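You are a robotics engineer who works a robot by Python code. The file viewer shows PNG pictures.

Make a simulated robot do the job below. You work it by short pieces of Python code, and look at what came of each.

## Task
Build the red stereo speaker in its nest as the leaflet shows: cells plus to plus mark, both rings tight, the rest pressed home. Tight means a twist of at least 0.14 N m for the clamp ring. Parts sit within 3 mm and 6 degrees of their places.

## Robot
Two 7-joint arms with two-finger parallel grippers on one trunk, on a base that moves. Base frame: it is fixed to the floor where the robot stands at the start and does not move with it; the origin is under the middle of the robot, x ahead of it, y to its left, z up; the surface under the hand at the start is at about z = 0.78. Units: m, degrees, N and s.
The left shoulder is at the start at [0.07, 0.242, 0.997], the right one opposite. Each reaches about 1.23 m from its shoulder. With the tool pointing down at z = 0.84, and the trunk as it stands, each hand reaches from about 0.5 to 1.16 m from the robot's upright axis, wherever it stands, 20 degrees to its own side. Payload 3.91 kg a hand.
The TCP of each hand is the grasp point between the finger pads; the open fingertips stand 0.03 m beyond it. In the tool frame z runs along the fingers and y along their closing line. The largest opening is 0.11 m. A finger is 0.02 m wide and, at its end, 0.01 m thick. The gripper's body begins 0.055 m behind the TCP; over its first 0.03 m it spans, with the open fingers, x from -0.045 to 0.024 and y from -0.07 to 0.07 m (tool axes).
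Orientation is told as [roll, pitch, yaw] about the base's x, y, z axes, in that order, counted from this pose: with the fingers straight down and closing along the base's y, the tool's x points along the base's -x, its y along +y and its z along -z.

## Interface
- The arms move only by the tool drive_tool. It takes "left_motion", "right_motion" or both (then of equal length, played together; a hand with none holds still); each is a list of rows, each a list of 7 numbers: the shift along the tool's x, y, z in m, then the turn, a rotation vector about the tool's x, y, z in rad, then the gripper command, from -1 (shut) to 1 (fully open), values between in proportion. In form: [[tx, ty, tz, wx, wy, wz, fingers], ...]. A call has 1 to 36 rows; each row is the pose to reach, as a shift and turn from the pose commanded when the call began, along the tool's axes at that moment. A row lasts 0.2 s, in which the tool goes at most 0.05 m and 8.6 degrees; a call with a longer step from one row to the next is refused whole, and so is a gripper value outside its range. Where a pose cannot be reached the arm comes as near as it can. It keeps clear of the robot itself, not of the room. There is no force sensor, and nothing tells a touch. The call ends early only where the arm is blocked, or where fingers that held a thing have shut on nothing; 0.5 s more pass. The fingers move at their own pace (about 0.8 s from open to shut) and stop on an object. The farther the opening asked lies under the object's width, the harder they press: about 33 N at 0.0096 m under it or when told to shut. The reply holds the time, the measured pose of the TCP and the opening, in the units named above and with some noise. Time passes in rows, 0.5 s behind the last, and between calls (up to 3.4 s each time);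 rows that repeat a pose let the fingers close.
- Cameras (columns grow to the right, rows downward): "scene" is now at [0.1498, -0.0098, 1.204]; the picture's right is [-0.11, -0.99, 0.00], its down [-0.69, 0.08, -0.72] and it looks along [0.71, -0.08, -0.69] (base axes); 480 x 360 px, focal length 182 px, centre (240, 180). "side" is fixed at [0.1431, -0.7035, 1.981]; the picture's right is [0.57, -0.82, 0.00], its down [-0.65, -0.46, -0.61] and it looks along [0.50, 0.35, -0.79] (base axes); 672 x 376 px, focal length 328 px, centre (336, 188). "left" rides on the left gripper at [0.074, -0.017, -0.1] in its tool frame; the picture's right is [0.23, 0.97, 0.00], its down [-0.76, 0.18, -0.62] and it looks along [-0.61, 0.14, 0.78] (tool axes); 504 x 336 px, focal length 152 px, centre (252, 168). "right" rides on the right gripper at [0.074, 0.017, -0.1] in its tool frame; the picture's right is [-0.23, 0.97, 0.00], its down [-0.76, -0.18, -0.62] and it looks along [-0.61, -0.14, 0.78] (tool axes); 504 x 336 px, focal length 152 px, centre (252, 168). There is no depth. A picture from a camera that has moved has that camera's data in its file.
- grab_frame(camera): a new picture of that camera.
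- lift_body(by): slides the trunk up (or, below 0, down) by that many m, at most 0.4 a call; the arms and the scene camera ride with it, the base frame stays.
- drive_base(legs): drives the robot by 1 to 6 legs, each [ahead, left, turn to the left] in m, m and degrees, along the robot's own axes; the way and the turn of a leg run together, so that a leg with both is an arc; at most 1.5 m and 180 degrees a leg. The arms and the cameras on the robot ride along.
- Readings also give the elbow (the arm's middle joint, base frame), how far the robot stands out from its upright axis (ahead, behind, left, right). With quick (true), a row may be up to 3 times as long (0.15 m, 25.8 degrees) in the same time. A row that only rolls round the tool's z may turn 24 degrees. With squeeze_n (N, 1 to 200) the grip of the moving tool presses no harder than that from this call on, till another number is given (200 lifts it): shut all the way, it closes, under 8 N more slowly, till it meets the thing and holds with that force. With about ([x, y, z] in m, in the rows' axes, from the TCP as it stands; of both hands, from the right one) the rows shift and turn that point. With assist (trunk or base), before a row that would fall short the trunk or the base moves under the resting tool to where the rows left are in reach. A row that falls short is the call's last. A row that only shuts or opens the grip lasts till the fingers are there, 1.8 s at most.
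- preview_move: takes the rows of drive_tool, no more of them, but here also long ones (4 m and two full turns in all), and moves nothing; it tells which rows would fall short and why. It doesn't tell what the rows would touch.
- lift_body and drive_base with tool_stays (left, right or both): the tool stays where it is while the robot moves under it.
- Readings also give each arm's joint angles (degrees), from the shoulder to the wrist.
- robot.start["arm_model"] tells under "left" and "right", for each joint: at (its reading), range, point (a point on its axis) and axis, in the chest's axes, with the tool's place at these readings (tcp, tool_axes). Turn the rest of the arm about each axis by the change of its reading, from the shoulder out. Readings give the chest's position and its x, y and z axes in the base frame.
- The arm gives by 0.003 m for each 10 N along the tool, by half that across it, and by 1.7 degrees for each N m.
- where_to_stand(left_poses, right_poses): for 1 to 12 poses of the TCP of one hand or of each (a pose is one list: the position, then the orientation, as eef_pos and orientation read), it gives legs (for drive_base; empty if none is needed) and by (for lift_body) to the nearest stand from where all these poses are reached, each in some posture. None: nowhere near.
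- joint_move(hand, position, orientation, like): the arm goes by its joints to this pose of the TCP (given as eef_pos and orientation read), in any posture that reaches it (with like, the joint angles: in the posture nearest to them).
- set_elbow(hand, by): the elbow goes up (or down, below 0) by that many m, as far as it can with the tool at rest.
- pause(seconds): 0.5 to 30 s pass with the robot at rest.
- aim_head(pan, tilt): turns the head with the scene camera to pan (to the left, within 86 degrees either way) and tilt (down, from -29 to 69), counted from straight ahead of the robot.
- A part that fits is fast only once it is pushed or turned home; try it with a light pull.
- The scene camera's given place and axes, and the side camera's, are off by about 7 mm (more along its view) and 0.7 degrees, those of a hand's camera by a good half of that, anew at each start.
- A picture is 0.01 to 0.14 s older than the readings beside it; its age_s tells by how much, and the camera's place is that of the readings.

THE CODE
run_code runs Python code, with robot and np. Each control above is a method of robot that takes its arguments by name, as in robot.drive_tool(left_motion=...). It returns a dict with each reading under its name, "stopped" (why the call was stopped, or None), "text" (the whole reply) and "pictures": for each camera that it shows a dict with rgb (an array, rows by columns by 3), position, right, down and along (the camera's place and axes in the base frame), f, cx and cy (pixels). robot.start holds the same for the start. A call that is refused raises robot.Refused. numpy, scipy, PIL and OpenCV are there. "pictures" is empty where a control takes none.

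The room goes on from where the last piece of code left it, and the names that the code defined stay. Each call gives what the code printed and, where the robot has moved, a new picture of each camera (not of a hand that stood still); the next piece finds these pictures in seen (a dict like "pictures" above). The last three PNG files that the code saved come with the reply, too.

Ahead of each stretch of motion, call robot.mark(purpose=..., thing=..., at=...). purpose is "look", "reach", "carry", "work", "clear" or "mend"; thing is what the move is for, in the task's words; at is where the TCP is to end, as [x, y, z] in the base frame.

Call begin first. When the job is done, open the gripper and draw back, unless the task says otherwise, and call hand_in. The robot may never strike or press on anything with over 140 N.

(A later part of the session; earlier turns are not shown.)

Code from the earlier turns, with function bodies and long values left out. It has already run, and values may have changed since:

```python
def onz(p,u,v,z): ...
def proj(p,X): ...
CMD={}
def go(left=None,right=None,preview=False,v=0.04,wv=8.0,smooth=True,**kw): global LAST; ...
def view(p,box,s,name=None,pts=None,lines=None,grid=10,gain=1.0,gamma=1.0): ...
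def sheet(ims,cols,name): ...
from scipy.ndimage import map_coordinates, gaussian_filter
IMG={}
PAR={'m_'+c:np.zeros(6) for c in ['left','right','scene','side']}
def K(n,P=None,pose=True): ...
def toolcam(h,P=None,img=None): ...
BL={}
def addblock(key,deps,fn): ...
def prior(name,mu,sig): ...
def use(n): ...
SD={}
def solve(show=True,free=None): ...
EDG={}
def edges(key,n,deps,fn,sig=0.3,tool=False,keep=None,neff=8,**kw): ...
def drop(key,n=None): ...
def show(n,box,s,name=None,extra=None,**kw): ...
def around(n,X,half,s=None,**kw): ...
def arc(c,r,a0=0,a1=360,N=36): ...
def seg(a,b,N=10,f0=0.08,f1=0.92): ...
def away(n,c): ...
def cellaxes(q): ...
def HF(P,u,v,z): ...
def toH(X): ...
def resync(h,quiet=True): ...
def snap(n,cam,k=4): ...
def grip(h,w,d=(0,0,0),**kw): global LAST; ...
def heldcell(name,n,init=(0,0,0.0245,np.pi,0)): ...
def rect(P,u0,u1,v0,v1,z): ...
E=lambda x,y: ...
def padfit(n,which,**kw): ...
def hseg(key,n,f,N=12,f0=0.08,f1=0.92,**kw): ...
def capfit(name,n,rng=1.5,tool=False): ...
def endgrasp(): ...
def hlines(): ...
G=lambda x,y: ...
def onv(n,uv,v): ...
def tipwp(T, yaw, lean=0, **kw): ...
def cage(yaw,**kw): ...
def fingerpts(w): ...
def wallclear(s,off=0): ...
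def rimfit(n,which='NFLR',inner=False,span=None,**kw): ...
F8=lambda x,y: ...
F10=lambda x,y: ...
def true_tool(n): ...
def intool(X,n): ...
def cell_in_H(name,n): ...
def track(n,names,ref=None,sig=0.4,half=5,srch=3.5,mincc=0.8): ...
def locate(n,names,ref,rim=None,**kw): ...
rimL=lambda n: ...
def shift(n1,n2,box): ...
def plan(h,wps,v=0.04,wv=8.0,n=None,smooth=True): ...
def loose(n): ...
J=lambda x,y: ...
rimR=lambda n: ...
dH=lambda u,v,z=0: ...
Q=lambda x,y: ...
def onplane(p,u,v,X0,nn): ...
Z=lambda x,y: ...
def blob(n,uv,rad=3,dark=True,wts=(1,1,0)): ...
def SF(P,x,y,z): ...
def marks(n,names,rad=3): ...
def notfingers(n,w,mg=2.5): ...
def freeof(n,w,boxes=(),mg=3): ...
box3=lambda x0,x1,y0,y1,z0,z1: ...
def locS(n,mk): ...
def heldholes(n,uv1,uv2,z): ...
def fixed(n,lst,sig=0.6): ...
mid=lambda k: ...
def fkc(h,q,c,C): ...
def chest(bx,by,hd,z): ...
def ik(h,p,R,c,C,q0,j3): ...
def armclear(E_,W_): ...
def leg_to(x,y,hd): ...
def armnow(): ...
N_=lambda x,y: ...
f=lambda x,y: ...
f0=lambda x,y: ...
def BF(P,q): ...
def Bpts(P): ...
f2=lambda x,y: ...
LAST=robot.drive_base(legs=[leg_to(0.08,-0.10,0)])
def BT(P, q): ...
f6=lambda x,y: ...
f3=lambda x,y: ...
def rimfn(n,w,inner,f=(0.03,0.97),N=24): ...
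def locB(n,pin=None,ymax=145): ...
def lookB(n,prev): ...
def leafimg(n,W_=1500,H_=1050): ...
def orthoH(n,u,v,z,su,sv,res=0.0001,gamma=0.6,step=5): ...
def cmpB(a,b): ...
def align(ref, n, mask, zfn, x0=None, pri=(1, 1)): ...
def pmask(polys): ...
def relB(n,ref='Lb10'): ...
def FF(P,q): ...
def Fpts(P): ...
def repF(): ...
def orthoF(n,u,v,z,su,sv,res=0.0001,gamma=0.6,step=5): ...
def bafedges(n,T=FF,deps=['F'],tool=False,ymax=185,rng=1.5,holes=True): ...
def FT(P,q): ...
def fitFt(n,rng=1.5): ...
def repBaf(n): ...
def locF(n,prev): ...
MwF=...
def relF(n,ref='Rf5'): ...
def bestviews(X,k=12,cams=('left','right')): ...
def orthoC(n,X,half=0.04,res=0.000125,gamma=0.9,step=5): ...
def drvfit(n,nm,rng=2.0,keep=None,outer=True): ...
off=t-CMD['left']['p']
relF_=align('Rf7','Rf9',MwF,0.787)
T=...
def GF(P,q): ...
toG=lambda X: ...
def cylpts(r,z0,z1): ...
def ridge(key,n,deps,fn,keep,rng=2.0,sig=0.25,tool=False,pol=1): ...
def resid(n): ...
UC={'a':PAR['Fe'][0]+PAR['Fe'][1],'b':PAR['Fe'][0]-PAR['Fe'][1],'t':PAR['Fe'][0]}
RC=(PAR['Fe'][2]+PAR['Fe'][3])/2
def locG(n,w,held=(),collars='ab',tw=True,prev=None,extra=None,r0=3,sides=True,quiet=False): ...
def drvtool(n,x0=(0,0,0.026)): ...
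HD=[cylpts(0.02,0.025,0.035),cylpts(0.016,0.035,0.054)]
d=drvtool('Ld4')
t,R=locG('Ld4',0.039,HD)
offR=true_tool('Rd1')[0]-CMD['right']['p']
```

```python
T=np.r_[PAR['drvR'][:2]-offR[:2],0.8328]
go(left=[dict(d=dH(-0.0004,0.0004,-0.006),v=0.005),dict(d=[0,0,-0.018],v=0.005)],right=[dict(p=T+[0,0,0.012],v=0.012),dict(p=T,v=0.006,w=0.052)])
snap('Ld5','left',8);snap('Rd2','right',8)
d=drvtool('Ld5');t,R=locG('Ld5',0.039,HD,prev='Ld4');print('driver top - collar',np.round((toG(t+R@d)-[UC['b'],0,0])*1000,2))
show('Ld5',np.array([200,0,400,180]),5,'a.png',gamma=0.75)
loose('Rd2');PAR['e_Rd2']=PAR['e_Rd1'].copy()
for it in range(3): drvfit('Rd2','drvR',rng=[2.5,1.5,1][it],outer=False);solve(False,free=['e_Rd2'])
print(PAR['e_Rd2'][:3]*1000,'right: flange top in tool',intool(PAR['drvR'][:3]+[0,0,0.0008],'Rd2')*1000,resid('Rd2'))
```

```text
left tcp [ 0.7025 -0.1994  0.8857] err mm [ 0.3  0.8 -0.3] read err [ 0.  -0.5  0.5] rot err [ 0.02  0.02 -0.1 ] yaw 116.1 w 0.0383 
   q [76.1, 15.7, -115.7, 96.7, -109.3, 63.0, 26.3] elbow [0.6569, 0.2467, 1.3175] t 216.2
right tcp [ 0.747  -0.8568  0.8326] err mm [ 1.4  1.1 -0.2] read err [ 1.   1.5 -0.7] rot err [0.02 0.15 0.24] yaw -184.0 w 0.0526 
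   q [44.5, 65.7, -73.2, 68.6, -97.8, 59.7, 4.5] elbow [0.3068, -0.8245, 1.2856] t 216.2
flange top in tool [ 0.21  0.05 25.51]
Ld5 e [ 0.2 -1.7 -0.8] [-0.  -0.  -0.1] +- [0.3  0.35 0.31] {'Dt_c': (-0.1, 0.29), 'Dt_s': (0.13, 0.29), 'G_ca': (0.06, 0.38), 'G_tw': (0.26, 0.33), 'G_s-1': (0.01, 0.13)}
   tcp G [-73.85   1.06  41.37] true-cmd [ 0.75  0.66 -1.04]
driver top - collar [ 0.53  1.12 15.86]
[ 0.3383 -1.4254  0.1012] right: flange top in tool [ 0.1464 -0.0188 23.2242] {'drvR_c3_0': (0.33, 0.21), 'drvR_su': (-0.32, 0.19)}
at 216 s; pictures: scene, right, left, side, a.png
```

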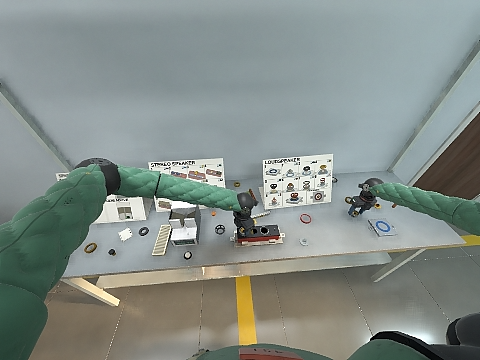

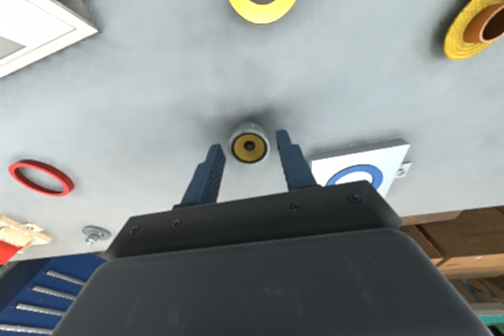

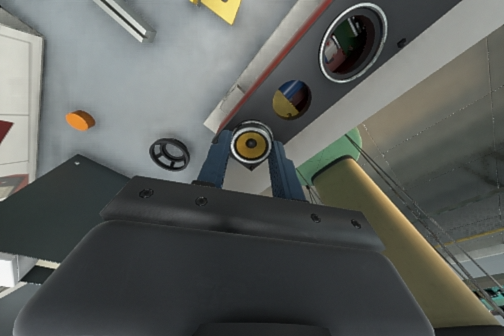

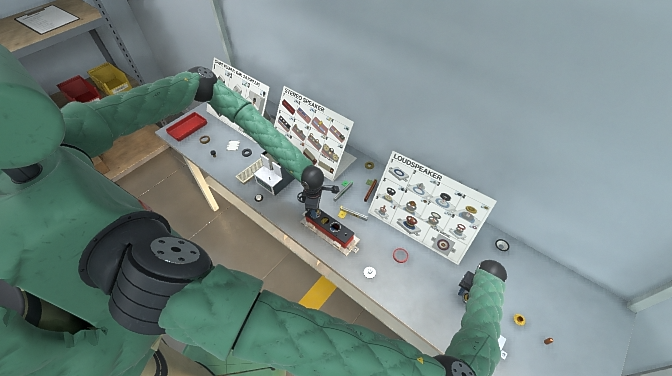

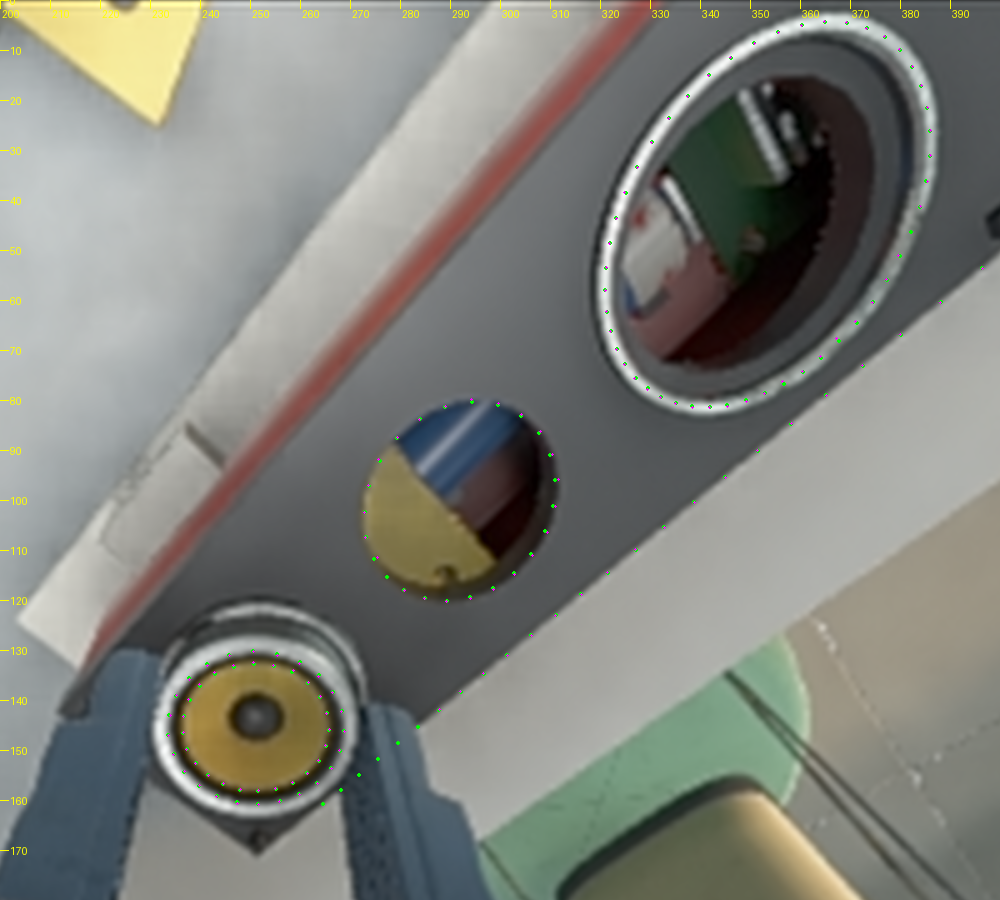

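```python
go(left=[dict(d=dH(-0.0005,-0.0009,-0.0005),t=1.5),dict(d=[0,0,-0.008],v=0.002)],right=[dict(d=[0,0,0.0019],t=1),dict(w=0.0,t=1),dict(t=3.5)],smooth=1)
snap('Ld6','left',8);snap('Rd3','right',8)
d=drvtool('Ld6');t,R=locG('Ld6',0.039,HD,prev='Ld5');print('driver top - collar',np.round((toG(t+R@d)-[UC['b'],0,0])*1000,2))
dR=drvtool('Rd3')
sheet([view(K('Ld6'),np.array([210,105,290,185]),10,gamma=0.75),show('Rd3',np.array([210,105,290,185]),10,gamma=0.75)],2,'a.png')
```

```text
left tcp [ 0.7024 -0.1987  0.8804] err mm [1.  1.  2.9] read err [1.1 0.6 2.6] rot err [ 0.01 -0.15 -0.08] yaw 116.1 w 0.0383 
   q [75.6, 15.6, -115.9, 96.3, -109.7, 62.7, 26.3] elbow [0.6587, 0.2443, 1.3123] t 217.7
right tcp [ 0.7458 -0.8568  0.8362] err mm [0.2 1.  1.5] read err [0.  1.  1.5] rot err [0.19 0.06 0.28] yaw -184.0 w 0.0384 
   q [44.5, 65.9, -73.1, 68.9, -97.7, 59.7, 4.5] elbow [0.3069, -0.8276, 1.2886] t 217.7
flange top in tool [ 0.16  0.07 25.58]
Ld6 e [-0.8 -1.7 -1.8] [ 0.03 -0.   -0.09] +- [0.29 0.33 0.31] {'Dt_c': (-0.09, 0.28), 'Dt_s': (0.14, 0.27), 'G_ca': (0.03, 0.63), 'G_tw': (0.31, 0.31), 'G_s-1': (0.02, 0.1)}
   tcp G [-74.55  -0.11  34.97] true-cmd [0.55 0.39 1.07]
driver top - collar [-0.22 -0.02  9.39]
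flange top in tool [-0.22 -0.27 24.88]
at 218 s; pictures: scene, right, left, side, a.png
```

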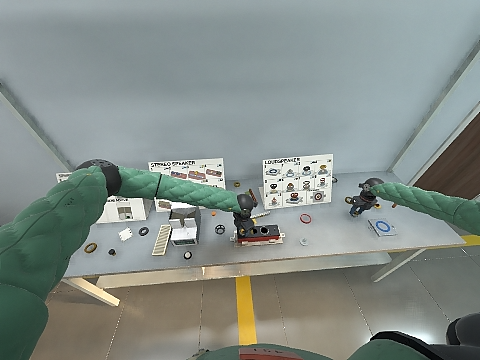

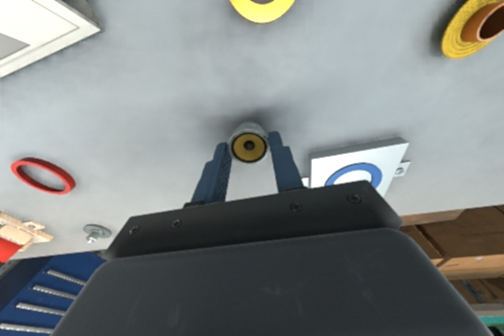

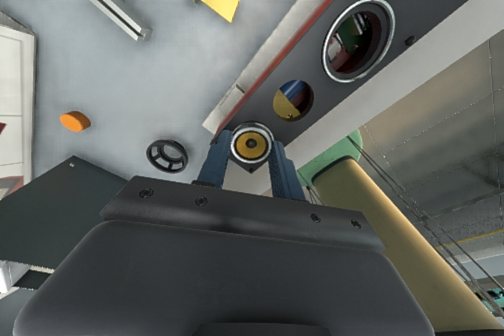

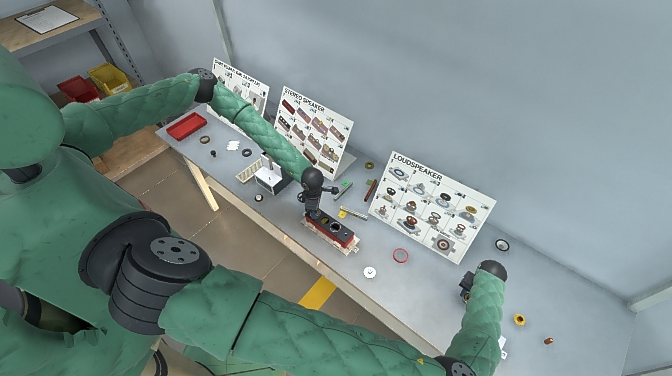

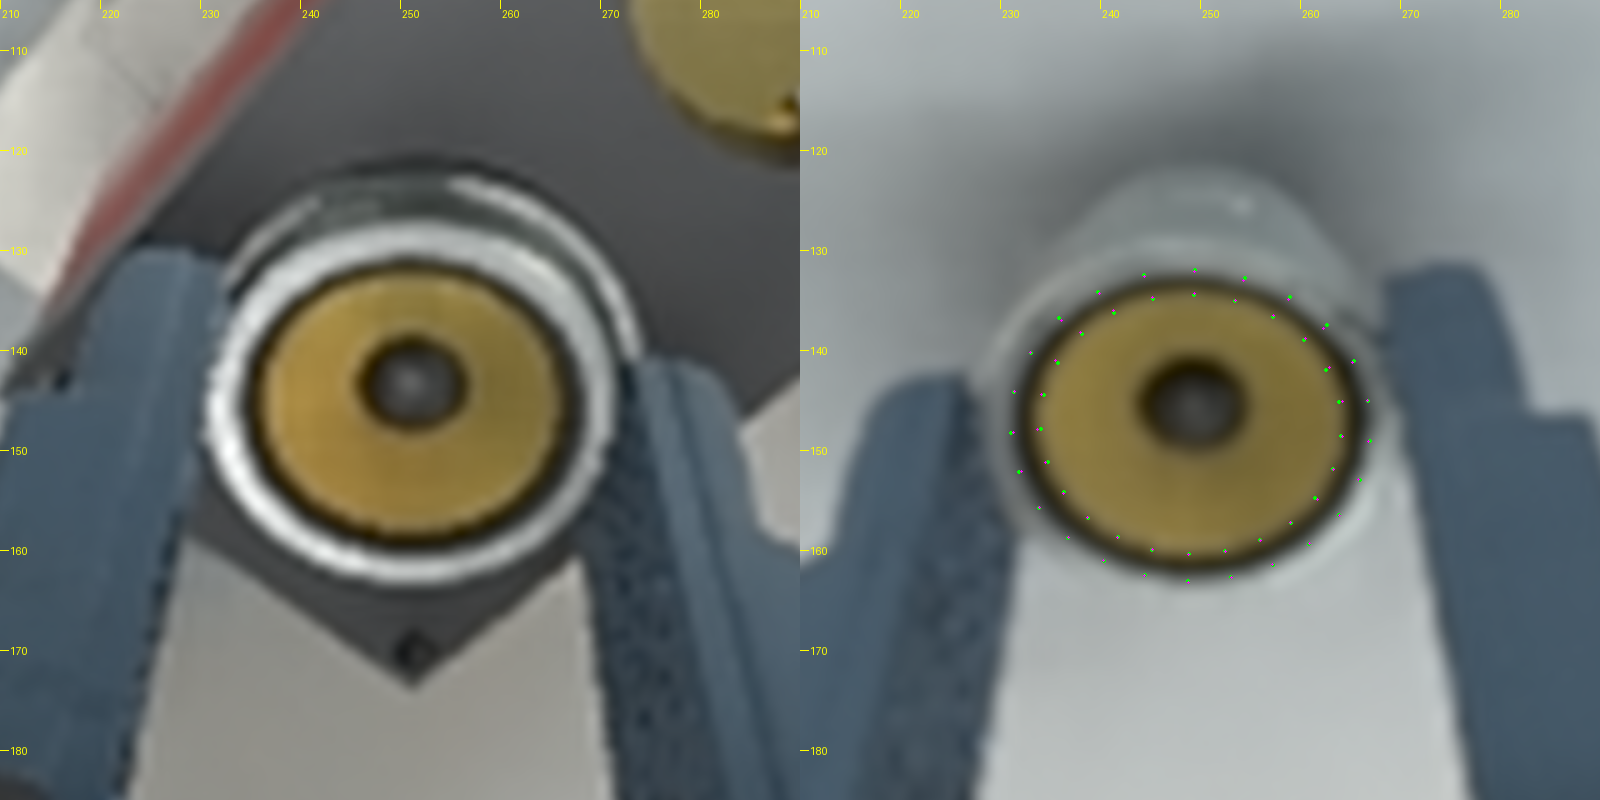

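```python
robot.mark(purpose='work',thing='driver',at=(CMD['left']['p']+[0,0,0.001]).tolist())
go(left=[dict(d=[0,0,-0.005],v=0.0025),dict(t=0.6),dict(d=[0,0,0.0065],v=0.004),dict(w=0.05,d=[0,0,0.0005],t=1),dict(t=1)],smooth=1)
snap('Ld7','left',8)
d=drvtool('Ld7');t,R=locG('Ld7',0.05,HD,prev='Ld6');print('driver top - collar',np.round((toG(t+R@d)-[UC['b'],0,0])*1000,2),'shift drv',shift('Ld6','Ld7',(238,134,264,158)),'baffle',shift('Ld6','Ld7',(240,164,262,177)),shift('Ld6','Ld7',(270,80,315,124)))
view(K('Ld7'),np.array([210,105,290,185]),10,'a.png',gamma=0.75)
```

```text
left tcp [ 0.701  -0.1983  0.8787] err mm [-0.3  1.3 -0.8] read err [-0.  -0.6 -1.3] rot err [ 0.22  0.09 -0.05] yaw 116.1 w 0.0496 
   q [75.5, 15.6, -115.8, 96.4, -109.7, 62.9, 26.3] elbow [0.6587, 0.2443, 1.3123] t 219.4
flange top in tool [ 0.61 -0.36 25.71]
Ld7 e [-0.  -1.9 -0.3] [-0.01  0.01 -0.18] +- [0.29 0.33 0.31] {'Dt_c': (-0.07, 0.34), 'Dt_s': (0.1, 0.29), 'G_ca': (0.06, 0.47), 'G_tw': (0.36, 0.34), 'G_s-1': (-0.03, 0.09)}
   tcp G [-74.64  -0.63  34.81] true-cmd [ 0.46 -0.13 -1.1 ]
driver top - collar [-0.21 -0.06  9.1 ] shift drv (-0.34, -0.52, 0.98) baffle (-0.26, -0.39, 1.0) (-0.19, -0.78, 0.99)
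at 219 s; pictures: scene, left, side, a.png
```

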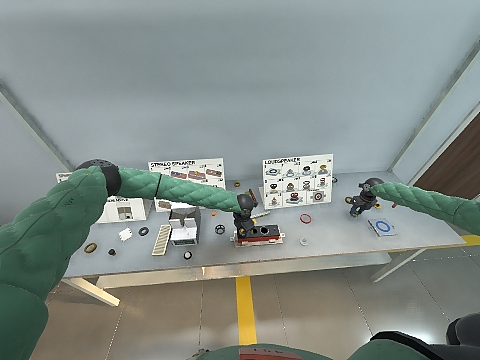

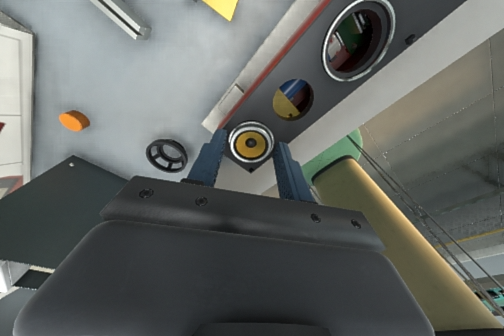

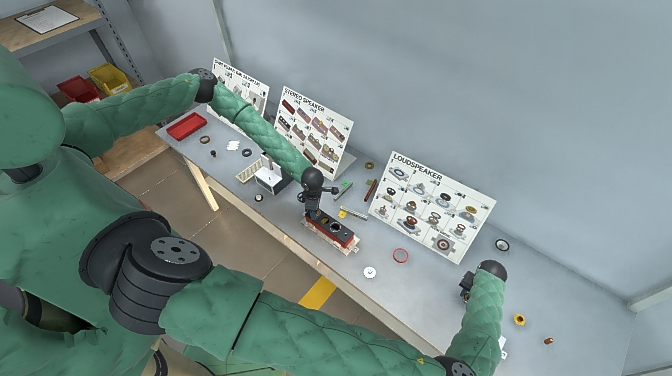

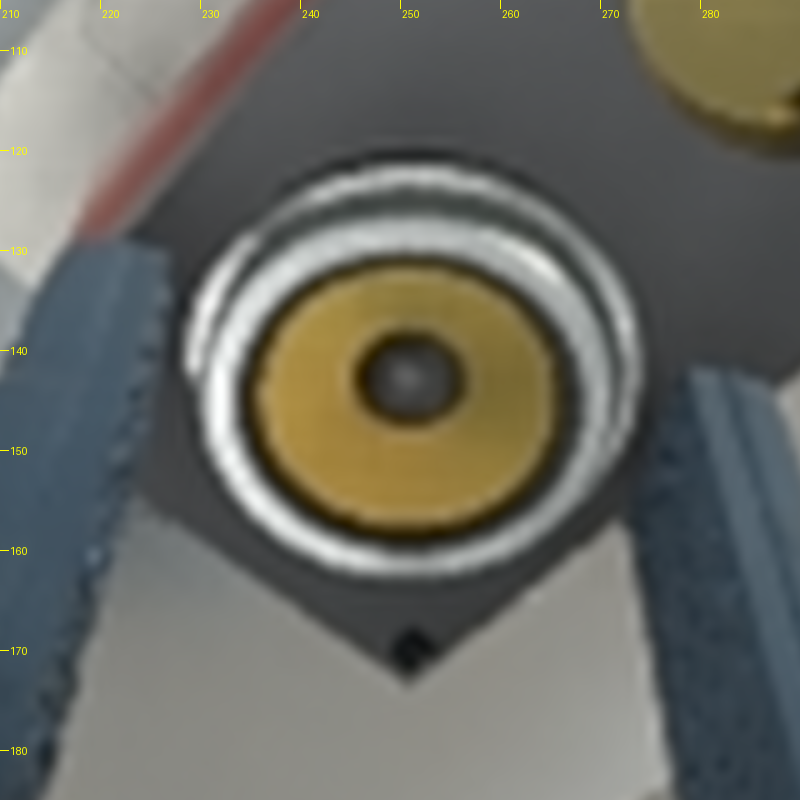

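```python
T=GF(PAR,(UC['a'],0,0));T[2]=0.908
robot.mark(purpose='carry',thing='driver',at=[float(T[0]),float(T[1]),0.878])
WL=[dict(d=[0,0,0.025],v=0.015),dict(p=[0.715,-0.06,0.99],yaw=130),dict(p=[0.745,0.25,0.99],yaw=160,w=0.07),dict(p=[PAR['ringL'][0],PAR['ringL'][1],0.865],yaw=186)]
WR=[dict(t=3),dict(d=[0,0.002,0.03],v=0.012),dict(p=T+[0.003,-0.09,0.022],yaw=-105,v=0.034),dict(p=T+[0,-0.004,0.012],yaw=-93.9,v=0.03),dict(p=T,v=0.012)]
go(left=WL,right=WR,preview=True);go(left=WL,right=WR)
snap('Lr1','left',8);snap('Rd4','right',8)
d=drvtool('Rd4');t,R=locG('Rd4',0.039,HD,collars='a');print('driver top - collar',np.round((toG(t+R@d)-[UC['a'],0,0])*1000,2))
show('Rd4',np.array([160,0,340,200]),5,'a.png',gamma=0.75)
around('Lr1',PAR['ringL'][:3],50,s=7,name='b.png',gamma=0.8)
```

```text
26 rows: every row is in reach
left tcp [0.7683 0.585  0.864 ] err mm [ 1.5  0.4 -1. ] read err [ 1.5  1.3 -1.4] rot err [-0.44 -0.17 -0.05] yaw 186.0 w 0.0697 
   q [74.6, 68.1, -115.8, 78.4, -87.5, 48.9, 18.1] elbow [0.3795, 0.6288, 1.3805] t 225.7
right tcp [ 0.6953 -0.3052  0.9105] err mm [0.8 1.3 2.5] read err [0.1 3.1 0.8] rot err [-0.03  0.15 -0.1 ] yaw -93.9 w 0.0384 
   q [52.9, 47.8, -84.7, 109.9, -121.3, 77.2, -23.2] elbow [0.4389, -0.7229, 1.2301] t 225.7
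flange top in tool [-0.25 -0.25 24.92]
Rd4 e [-0.5  0.8 -1.7] [ 0.   -0.01  0.04] +- [0.34 0.36 0.36] {'Dt_c': (-0.35, 0.25), 'Dt_s': (0.28, 0.24), 'G_ca': (-0.01, 0.34), 'G_tw': (0.35, 0.26), 'G_s1': (0.08, 0.55), 'G_s-1': (-0.04, 0.17)}
   tcp G [29.87  0.22 65.15] true-cmd [-2.03  0.22  0.74]
driver top - collar [-1.94 -0.11 40.23]
at 226 s; pictures: scene, right, left, side, a.png, b.png
```

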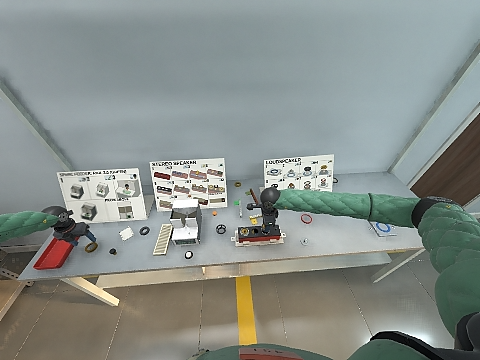

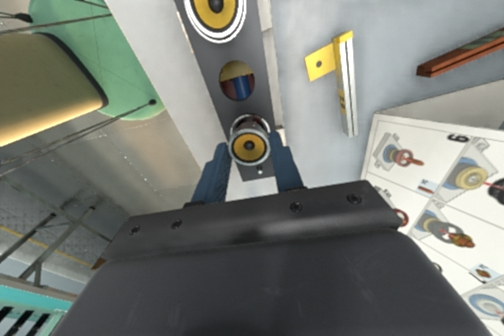

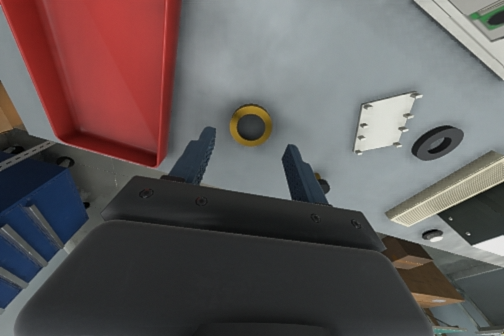

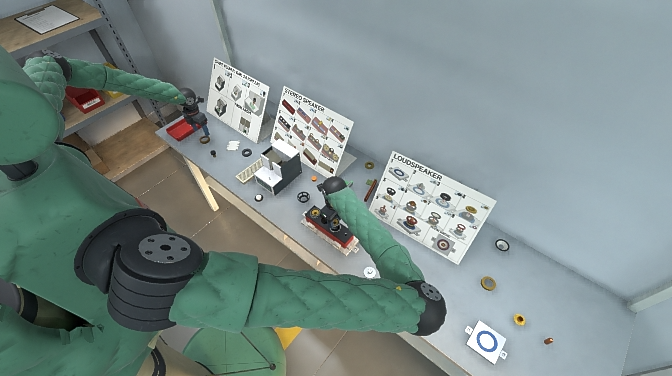

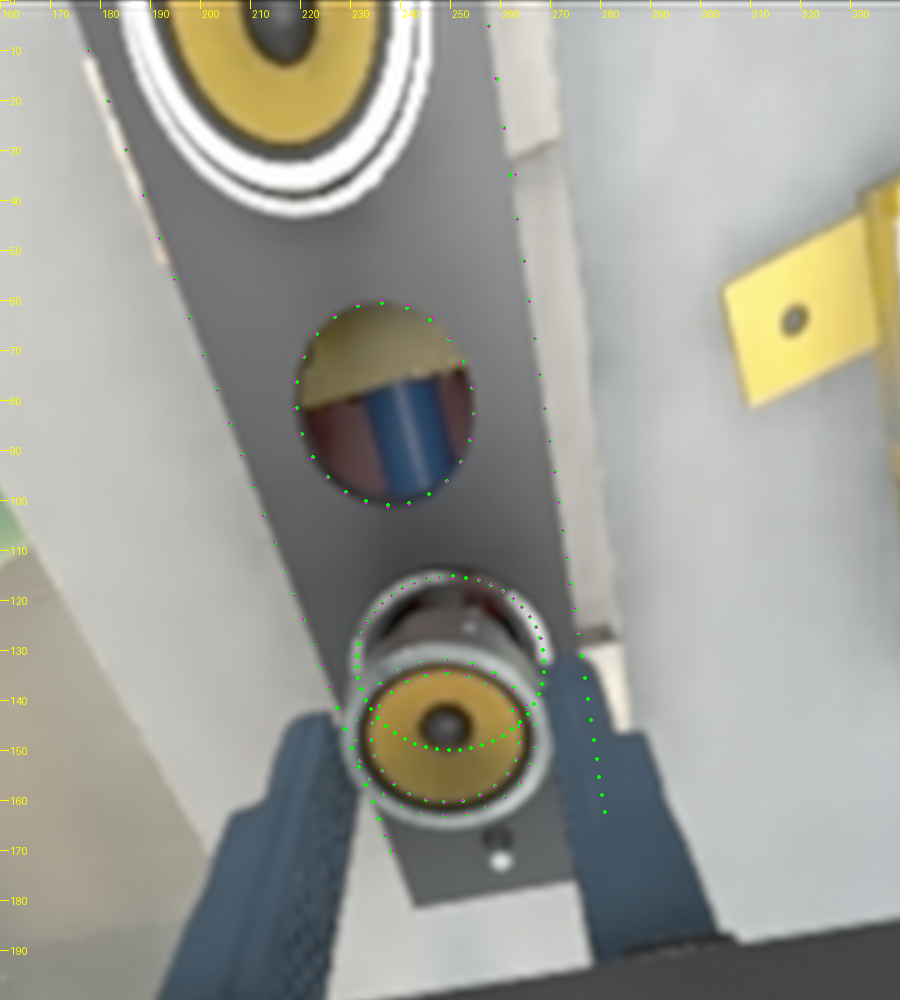

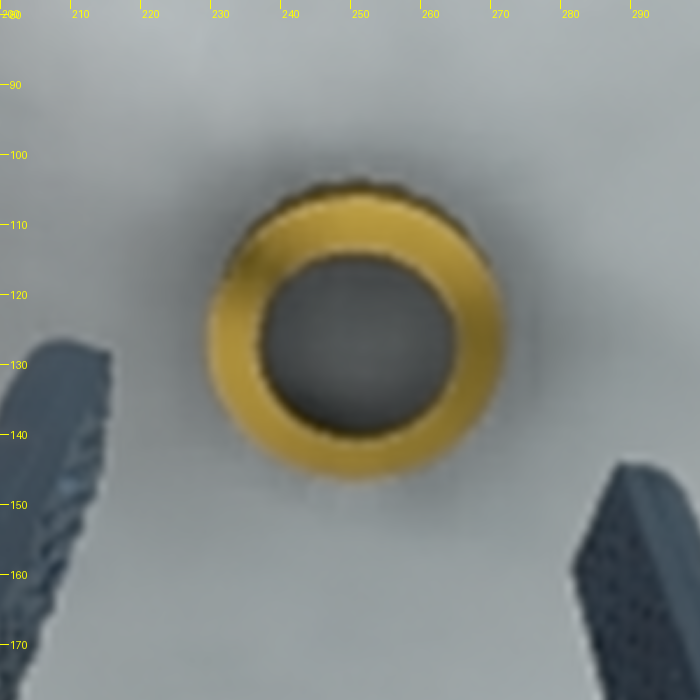

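```python
PAR['Rr']=np.array([0.0172,0.0258]);prior('Rr',PAR['Rr'],[.0005,.0003])
def ringedges(key,n,deps,cfn,rng,keep=None,tool=False):
    s=-1 if tool else 1;a=(180 if tool else away(n,cfn(PAR)))
    edges(key+'_i',n,deps+['Rr'],lambda P:arc(cfn(P),P['Rr'][0],0,360,28),wts=(.6,.5,-.1),pol=-s,rng=rng,keep=keep,tool=tool,sig=0.25)
    edges(key+'_on',n,deps+['Rr'],lambda P:arc(cfn(P),P['Rr'][1],a+145,a+215,8),wts=(.3,.6,.1),pol=s,rng=min(rng,1.3),keep=keep,tool=tool,sig=0.4)
    edges(key+'_of',n,deps+['Rr'],lambda P:arc(cfn(P),P['Rr'][1],a-85,a+85,16),wts=(.5,.4,-.9),pol=s,rng=rng,keep=keep,tool=tool,sig=0.5)
def ringfit(n,nm,prev=None,keep=None):
    loose(n)
    if prev: PAR['e_'+n]=PAR['e_'+prev].copy()
    for it in range(3): ringedges(nm,n,[nm],lambda P:P[nm][:3],[2.5,1.5,1.2][it],keep);solve(False,free=['e_'+n])
    h=IMG[n]['cam'];off=true_tool(n)[0]-CMD[h]['p'];print(n,'e',np.round(PAR['e_'+n][:3]*1000,1),'off',np.round(off*1000,1),'ring top in tool',np.round(intool(PAR[nm],n)*1000,2),resid(n));return off
offL=ringfit('Lr1','ringL')
T=np.r_[PAR['ringL'][:2]-offL[:2],0.8165]
go(right=[dict(d=dH(0.0018,0.0001,-0.005),v=0.004),dict(d=[0,0,-0.018],v=0.005)],left=[dict(p=T+[0,0,0.012],v=0.012),dict(p=T,v=0.006,w=0.066)])
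snap('Lr2','left',8);snap('Rd5','right',8)
d=drvtool('Rd5');t,R=locG('Rd5',0.039,HD,collars='',prev='Rd4');print('driver top - collar',np.round((toG(t+R@d)-[UC['a'],0,0])*1000,2))
ringfit('Lr2','ringL','Lr1')
show('Rd5',np.array([160,0,340,200]),5,'a.png',gamma=0.75)
around('Lr2',PAR['ringL'][:3],50,s=7,name='b.png',gamma=0.8)
```

```text
Lr1 e [-0.9 -0.  -0.6] off [ 0.6  0.4 -1.6] ring top in tool [-0.81 -0.23 70.76] {'ringL_i': (0.13, 0.21), 'ringL_on': (0.12, 0.18), 'ringL_of': (-0.19, 0.12)}
left tcp [0.7669 0.584  0.8151] err mm [ 0.8 -0.2 -1.4] read err [ 1.4 -0.6 -3.1] rot err [ 0.01 -0.15 -0.06] yaw 186.0 w 0.0669 
   q [70.1, 64.9, -115.4, 74.0, -86.4, 45.3, 17.2] elbow [0.3959, 0.6134, 1.3578] t 227.8
right tcp [ 0.6963 -0.3078  0.8858] err mm [1.8 0.4 0.8] read err [ 1.4  0.6 -0.8] rot err [-0.09  0.14 -0.  ] yaw -93.9 w 0.0384 
   q [51.7, 47.3, -85.2, 108.0, -122.5, 75.6, -23.9] elbow [0.433, -0.72, 1.2189] t 227.8
flange top in tool [-0.2  -0.24 24.86]
Rd5 e [-1.1  0.4 -0.6] [-0.01  0.01 -0.05] +- [0.3  0.34 0.29] {'Dt_c': (-0.34, 0.24), 'Dt_s': (0.26, 0.23), 'G_tw': (0.4, 0.19), 'G_s1': (0.09, 0.26), 'G_s-1': (-0.09, 0.2)}
   tcp G [32.83  0.69 41.63] true-cmd [-0.87  0.59  0.23]
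driver top - collar [ 1.01  0.38 16.78]
Lr2 e [-0.8 -0.3 -0.8] off [ 0.  -0.6 -2.2] ring top in tool [ 0.67 -0.91 21.66] {'ringL_i': (0.16, 0.2), 'ringL_on': (-0.0, 0.2), 'ringL_of': (-0.17, 0.09)}
at 228 s; pictures: scene, right, left, side, a.png, b.png
```

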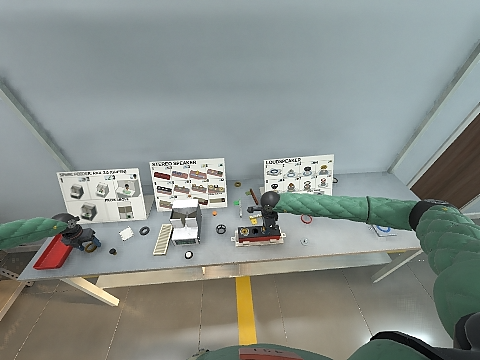

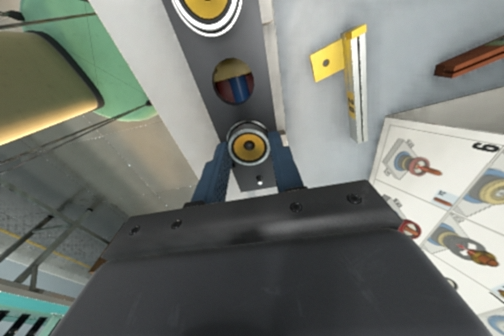

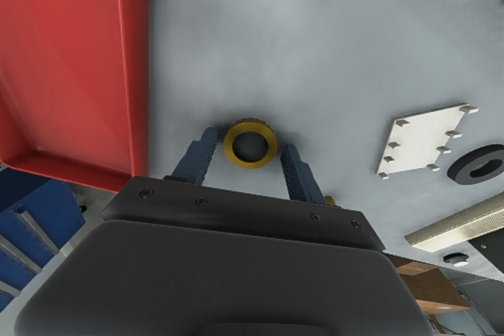

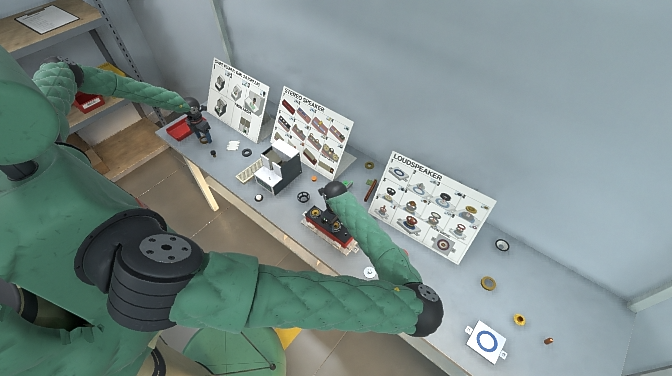

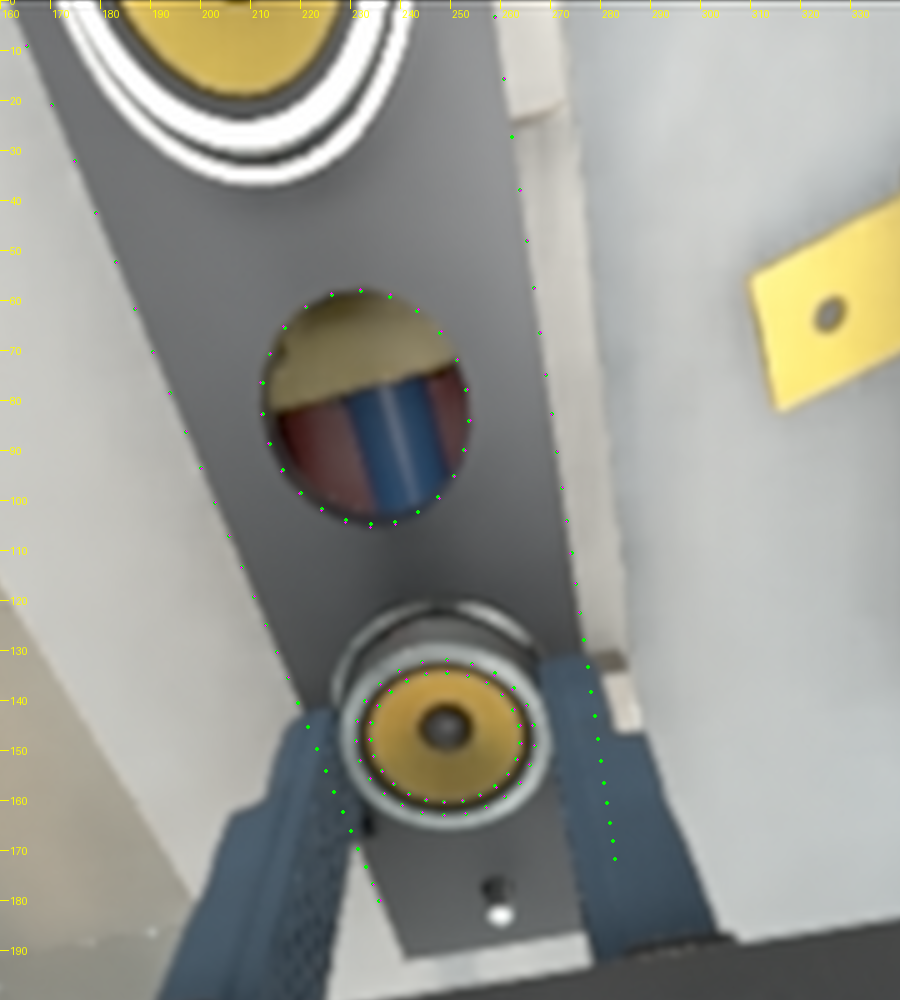

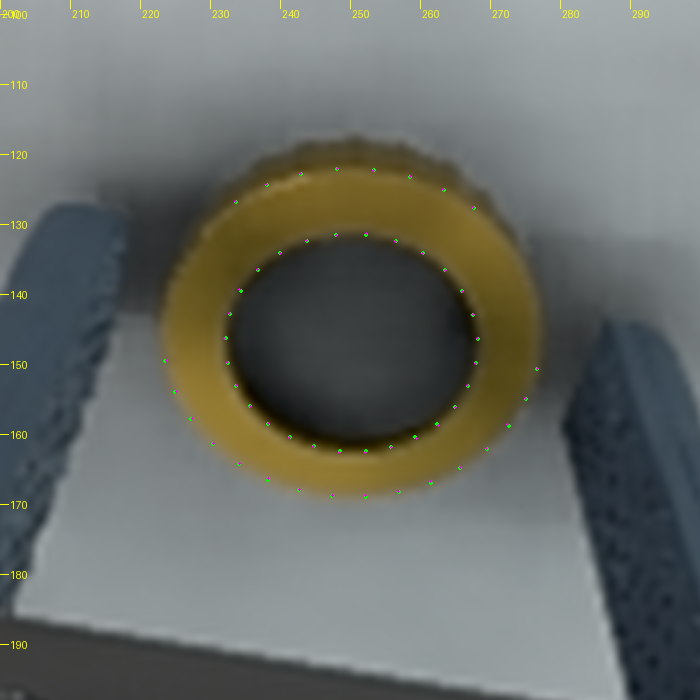

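```python
go(right=[dict(d=dH(-0.0008,-0.0004,-0.0005),t=1.5),dict(d=[0,0,-0.009],v=0.002)],left=[dict(d=CMD['left']['R']@np.array([0.0006,-0.0008,-0.0007]),t=1),dict(t=0.6),dict(w=0.0,t=1),dict(t=3.4)],smooth=1)
snap('Lr3','left',8);snap('Rd6','right',8)
d=drvtool('Rd6');t,R=locG('Rd6',0.039,HD,collars='',prev='Rd5');print('driver top - collar',np.round((toG(t+R@d)-[UC['a'],0,0])*1000,2))
def ringtool(n,x0=(0,0,0.0225)):
    PAR['Rt']=np.array(x0,float);prior('Rt',x0,[.002,.001,.002]);drop('Rt_');kp=freeof(n,0.051,(),mg=1)
    for it in range(3): ringedges('Rt',n,['Rt'],lambda P:P['Rt'],[2.5,1.5,1.2][it],keep=kp,tool=True);solve(False,free=['Rt'])
    print('ring top in tool',np.round(PAR['Rt']*1000,2),np.round(SD['Rt']*1000,2));return PAR['Rt'].copy()
rL=ringtool('Lr3')
sheet([view(K('Rd6'),np.array([210,105,290,185]),10,gamma=0.75),show('Lr3',np.array([210,105,290,185]),10,gamma=0.75)],2,'a.png')
```

```text
left tcp [0.7649 0.5849 0.8145] err mm [-1.7 -0.2 -2.7] read err [ 0.5  0.7 -2.8] rot err [-0.19  0.03 -0.1 ] yaw 186.0 w 0.0512 
   q [71.1, 64.7, -117.0, 73.8, -85.1, 45.0, 16.6] elbow [0.4, 0.6115, 1.359] t 229.5
right tcp [ 0.6946 -0.306   0.8801] err mm [0.5 1.4 4.6] read err [0.9 0.4 3. ] rot err [-0.11  0.05 -0.18] yaw -93.9 w 0.0384 
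   q [51.4, 47.0, -85.3, 107.5, -122.9, 75.3, -23.8] elbow [0.4317, -0.7164, 1.2157] t 229.5
flange top in tool [-0.2  -0.24 24.87]
Rd6 e [-0.1 -0.4 -1.3] [-0.02 -0.    0.04] +- [0.28 0.33 0.27] {'Dt_c': (-0.35, 0.23), 'Dt_s': (0.27, 0.22), 'G_tw': (0.43, 0.17), 'G_s1': (0.08, 0.32), 'G_s-1': (-0.07, 0.16)}
   tcp G [31.88  0.11 35.32] true-cmd [-1.02  0.41  3.41]
driver top - collar [ 0.06 -0.16 10.45]
ring top in tool [ 0.37 -0.22 22.27] [0.24 0.12 0.44]
at 230 s; pictures: scene, right, left, side, a.png
```

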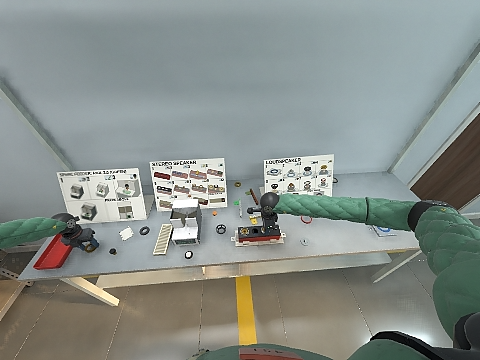

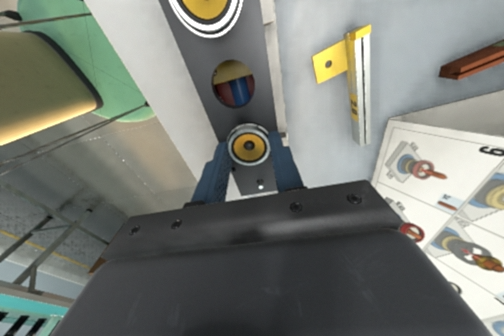

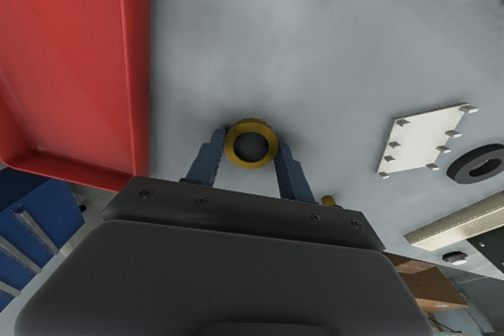

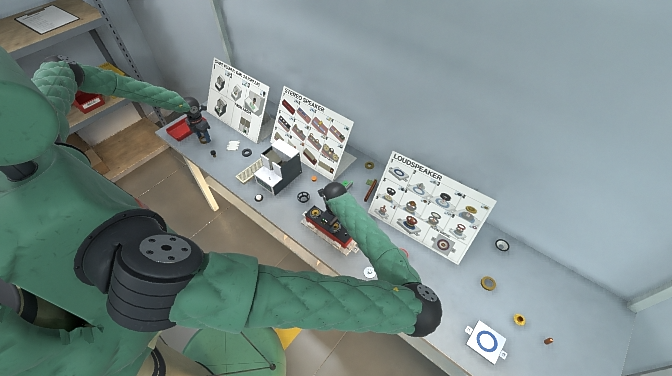

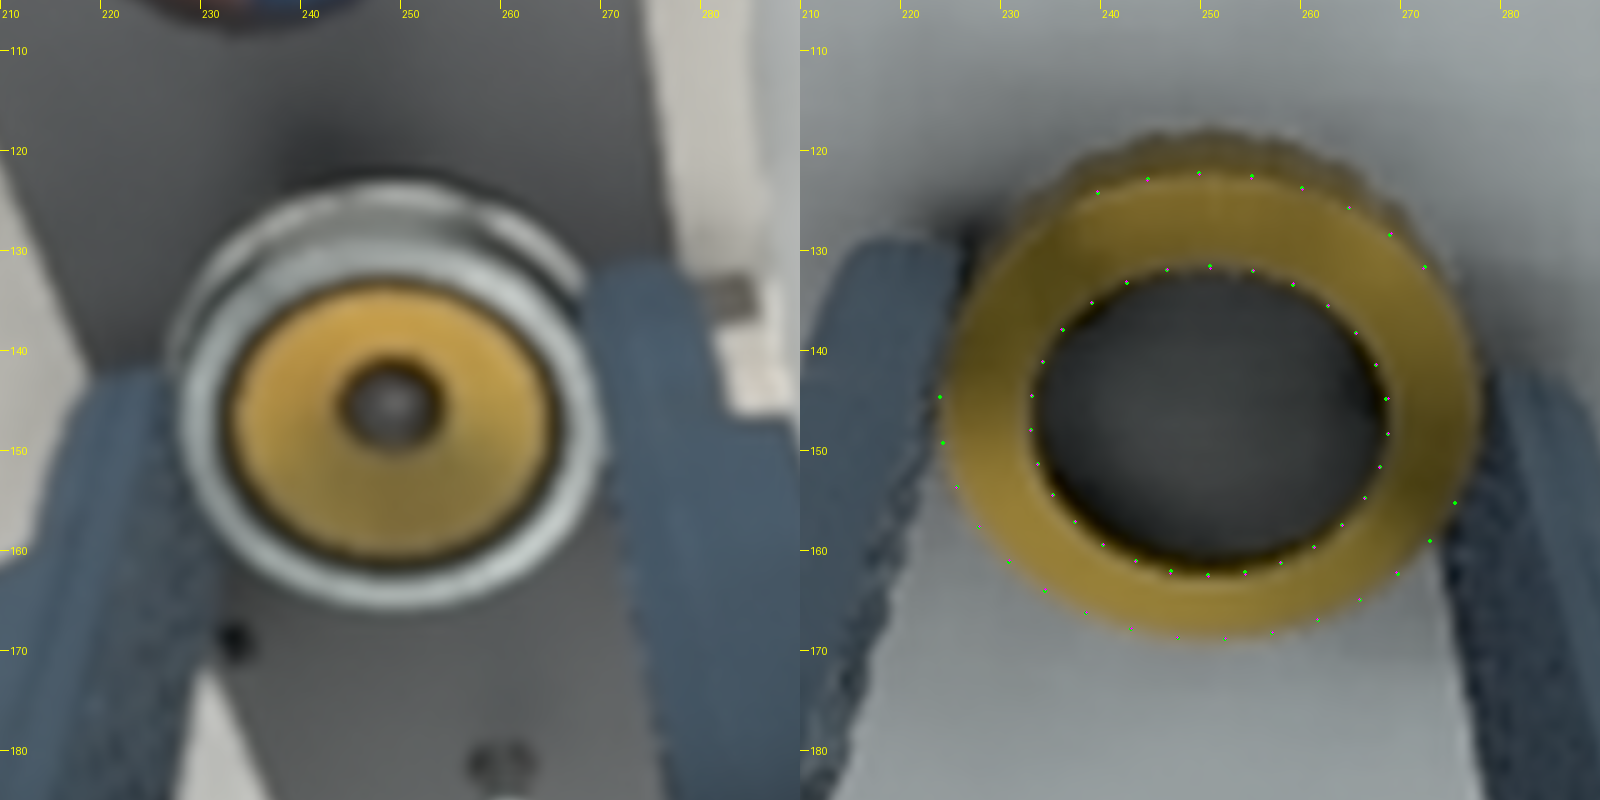

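```python
robot.mark(purpose='clear',thing='driver',at=(CMD['right']['p']+[0,0,0.004]).tolist())
go(right=[dict(d=[0,0,0.0028],t=1),dict(w=0.05,d=[0,0,0.0005],t=1),dict(t=1)],smooth=1)
snap('Rd7','right',8)
d=drvtool('Rd7');t,R=locG('Rd7',0.05,HD,collars='',prev='Rd6');print('driver top - collar',np.round((toG(t+R@d)-[UC['a'],0,0])*1000,2),'shift drv',shift('Rd6','Rd7',(238,136,262,158)),'baffle',shift('Rd6','Rd7',(240,176,270,197)),shift('Rd6','Rd7',(210,85,256,112)))
show('Rd7',np.array([160,0,300,185]),6,'a.png',gamma=0.75,extra=[GF(PAR,arc((UC[c],0,0.0091),r,0,359.9,60)[:,0]) for c in 'ab' for r in (0.0172,)])
```

```text
right tcp [ 0.694  -0.3065  0.8793] err mm [-0.2  0.9  0.5] read err [ 0.8 -0.1 -0.4] rot err [-0.1   0.09 -0.14] yaw -93.9 w 0.0497 
   q [51.4, 47.1, -85.3, 107.6, -122.9, 75.3, -23.9] elbow [0.4338, -0.7158, 1.2135] t 230.6
flange top in tool [ 0.19  0.06 25.13]
Rd7 e [ 0.4 -0.5 -0.5] [-0.02 -0.    0.03] +- [0.28 0.33 0.28] {'Dt_c': (-0.35, 0.19), 'Dt_s': (0.26, 0.22), 'G_tw': (0.44, 0.18), 'G_s1': (0.12, 0.32), 'G_s-1': (-0.1, 0.17)}
   tcp G [32.48 -0.   35.24] true-cmd [-0.42  0.3   0.03]
driver top - collar [ 0.27  0.01 10.11] shift drv (0.21, -0.54, 0.99) baffle (-0.02, -0.16, 0.99) (0.0, -0.62, 0.99)
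at 231 s; pictures: scene, right, side, a.png
```

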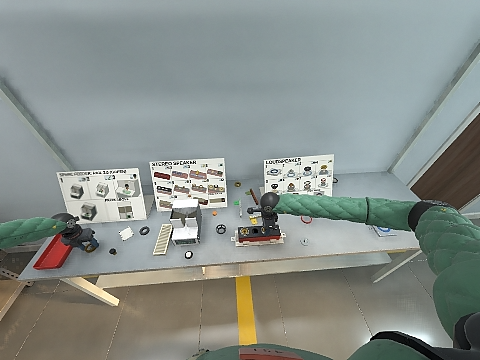

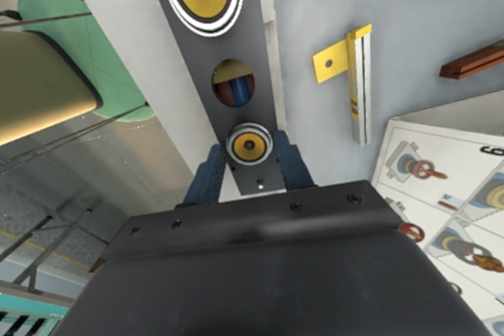

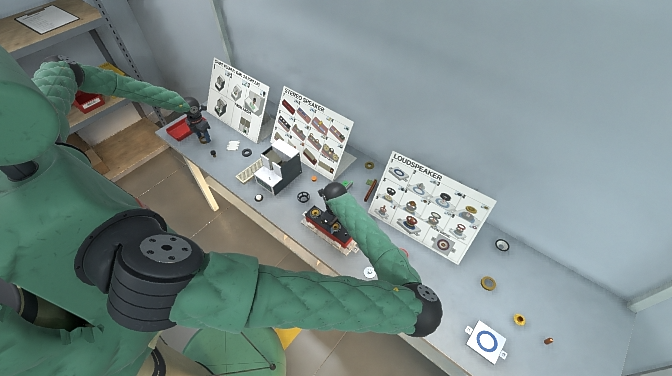

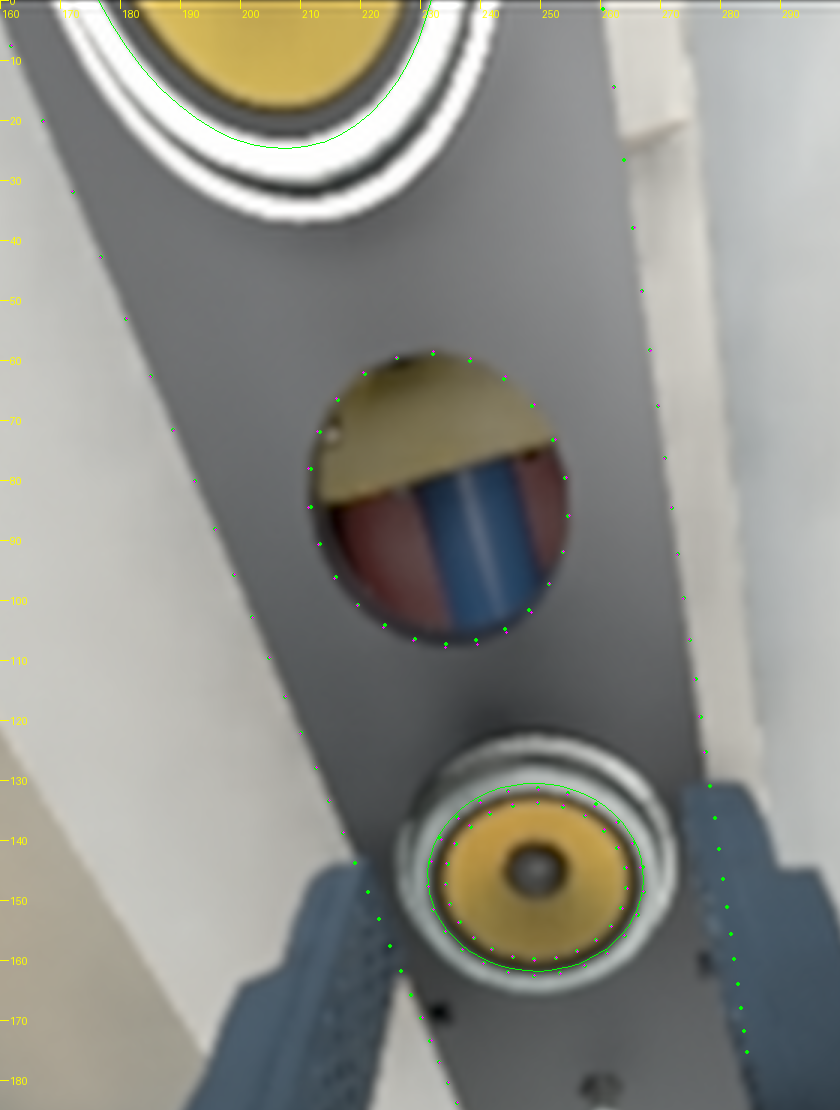

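```python
robot.mark(purpose='work',thing='driver',at=(CMD['right']['p']+[0,0,0.0045]).tolist())
go(right=[dict(d=[0,0,0.008],v=0.006),dict(w=0.033,t=1),dict(t=1.4),dict(d=[0,0,-0.011],v=0.003),dict(t=0.6)],smooth=1)
snap('Rd8','right',8)
t,R=locG('Rd8',0.033,[cylpts(0.02,0.029,0.04)],collars='',prev='Rd7')
c=onz(K('Rd8'),*blob('Rd8',(249.5,142),8,dark=True,wts=(1,0,-1)),0.7955+0.0481+0.0045);c7=onz(K('Rd7'),*blob('Rd7',(249.5,145),8,dark=True,wts=(1,0,-1)),0.7955+0.0481+0.0045);print('dust cap',toG(c7)*1000,toG(c)*1000)
show('Rd8',np.array([190,50,300,185]),7,'a.png',gamma=0.75)
```

```text
right tcp [ 0.6953 -0.3076  0.8851] err mm [ 1.2 -0.2  9.3] read err [0.1 0.3 8.9] rot err [-0.21  0.06 -0.16] yaw -93.9 w 0.0333 
   q [52.2, 47.0, -86.0, 107.6, -122.4, 75.3, -23.7] elbow [0.4364, -0.716, 1.2209] t 233.0
Rd8 e [-0.9  1.  -1. ] [-0.01  0.01  0.05] +- [0.29 0.34 0.29] {'G_tw': (0.36, 0.24), 'G_s1': (0.07, 0.27), 'G_s-1': (-0.07, 0.2)}
   tcp G [32.06  0.   40.54] true-cmd [-0.84  0.3   8.33]
dust cap [32.714  -0.1157  4.5095] [32.4689  0.081   4.5095]
at 233 s; pictures: scene, right, side, a.png
```

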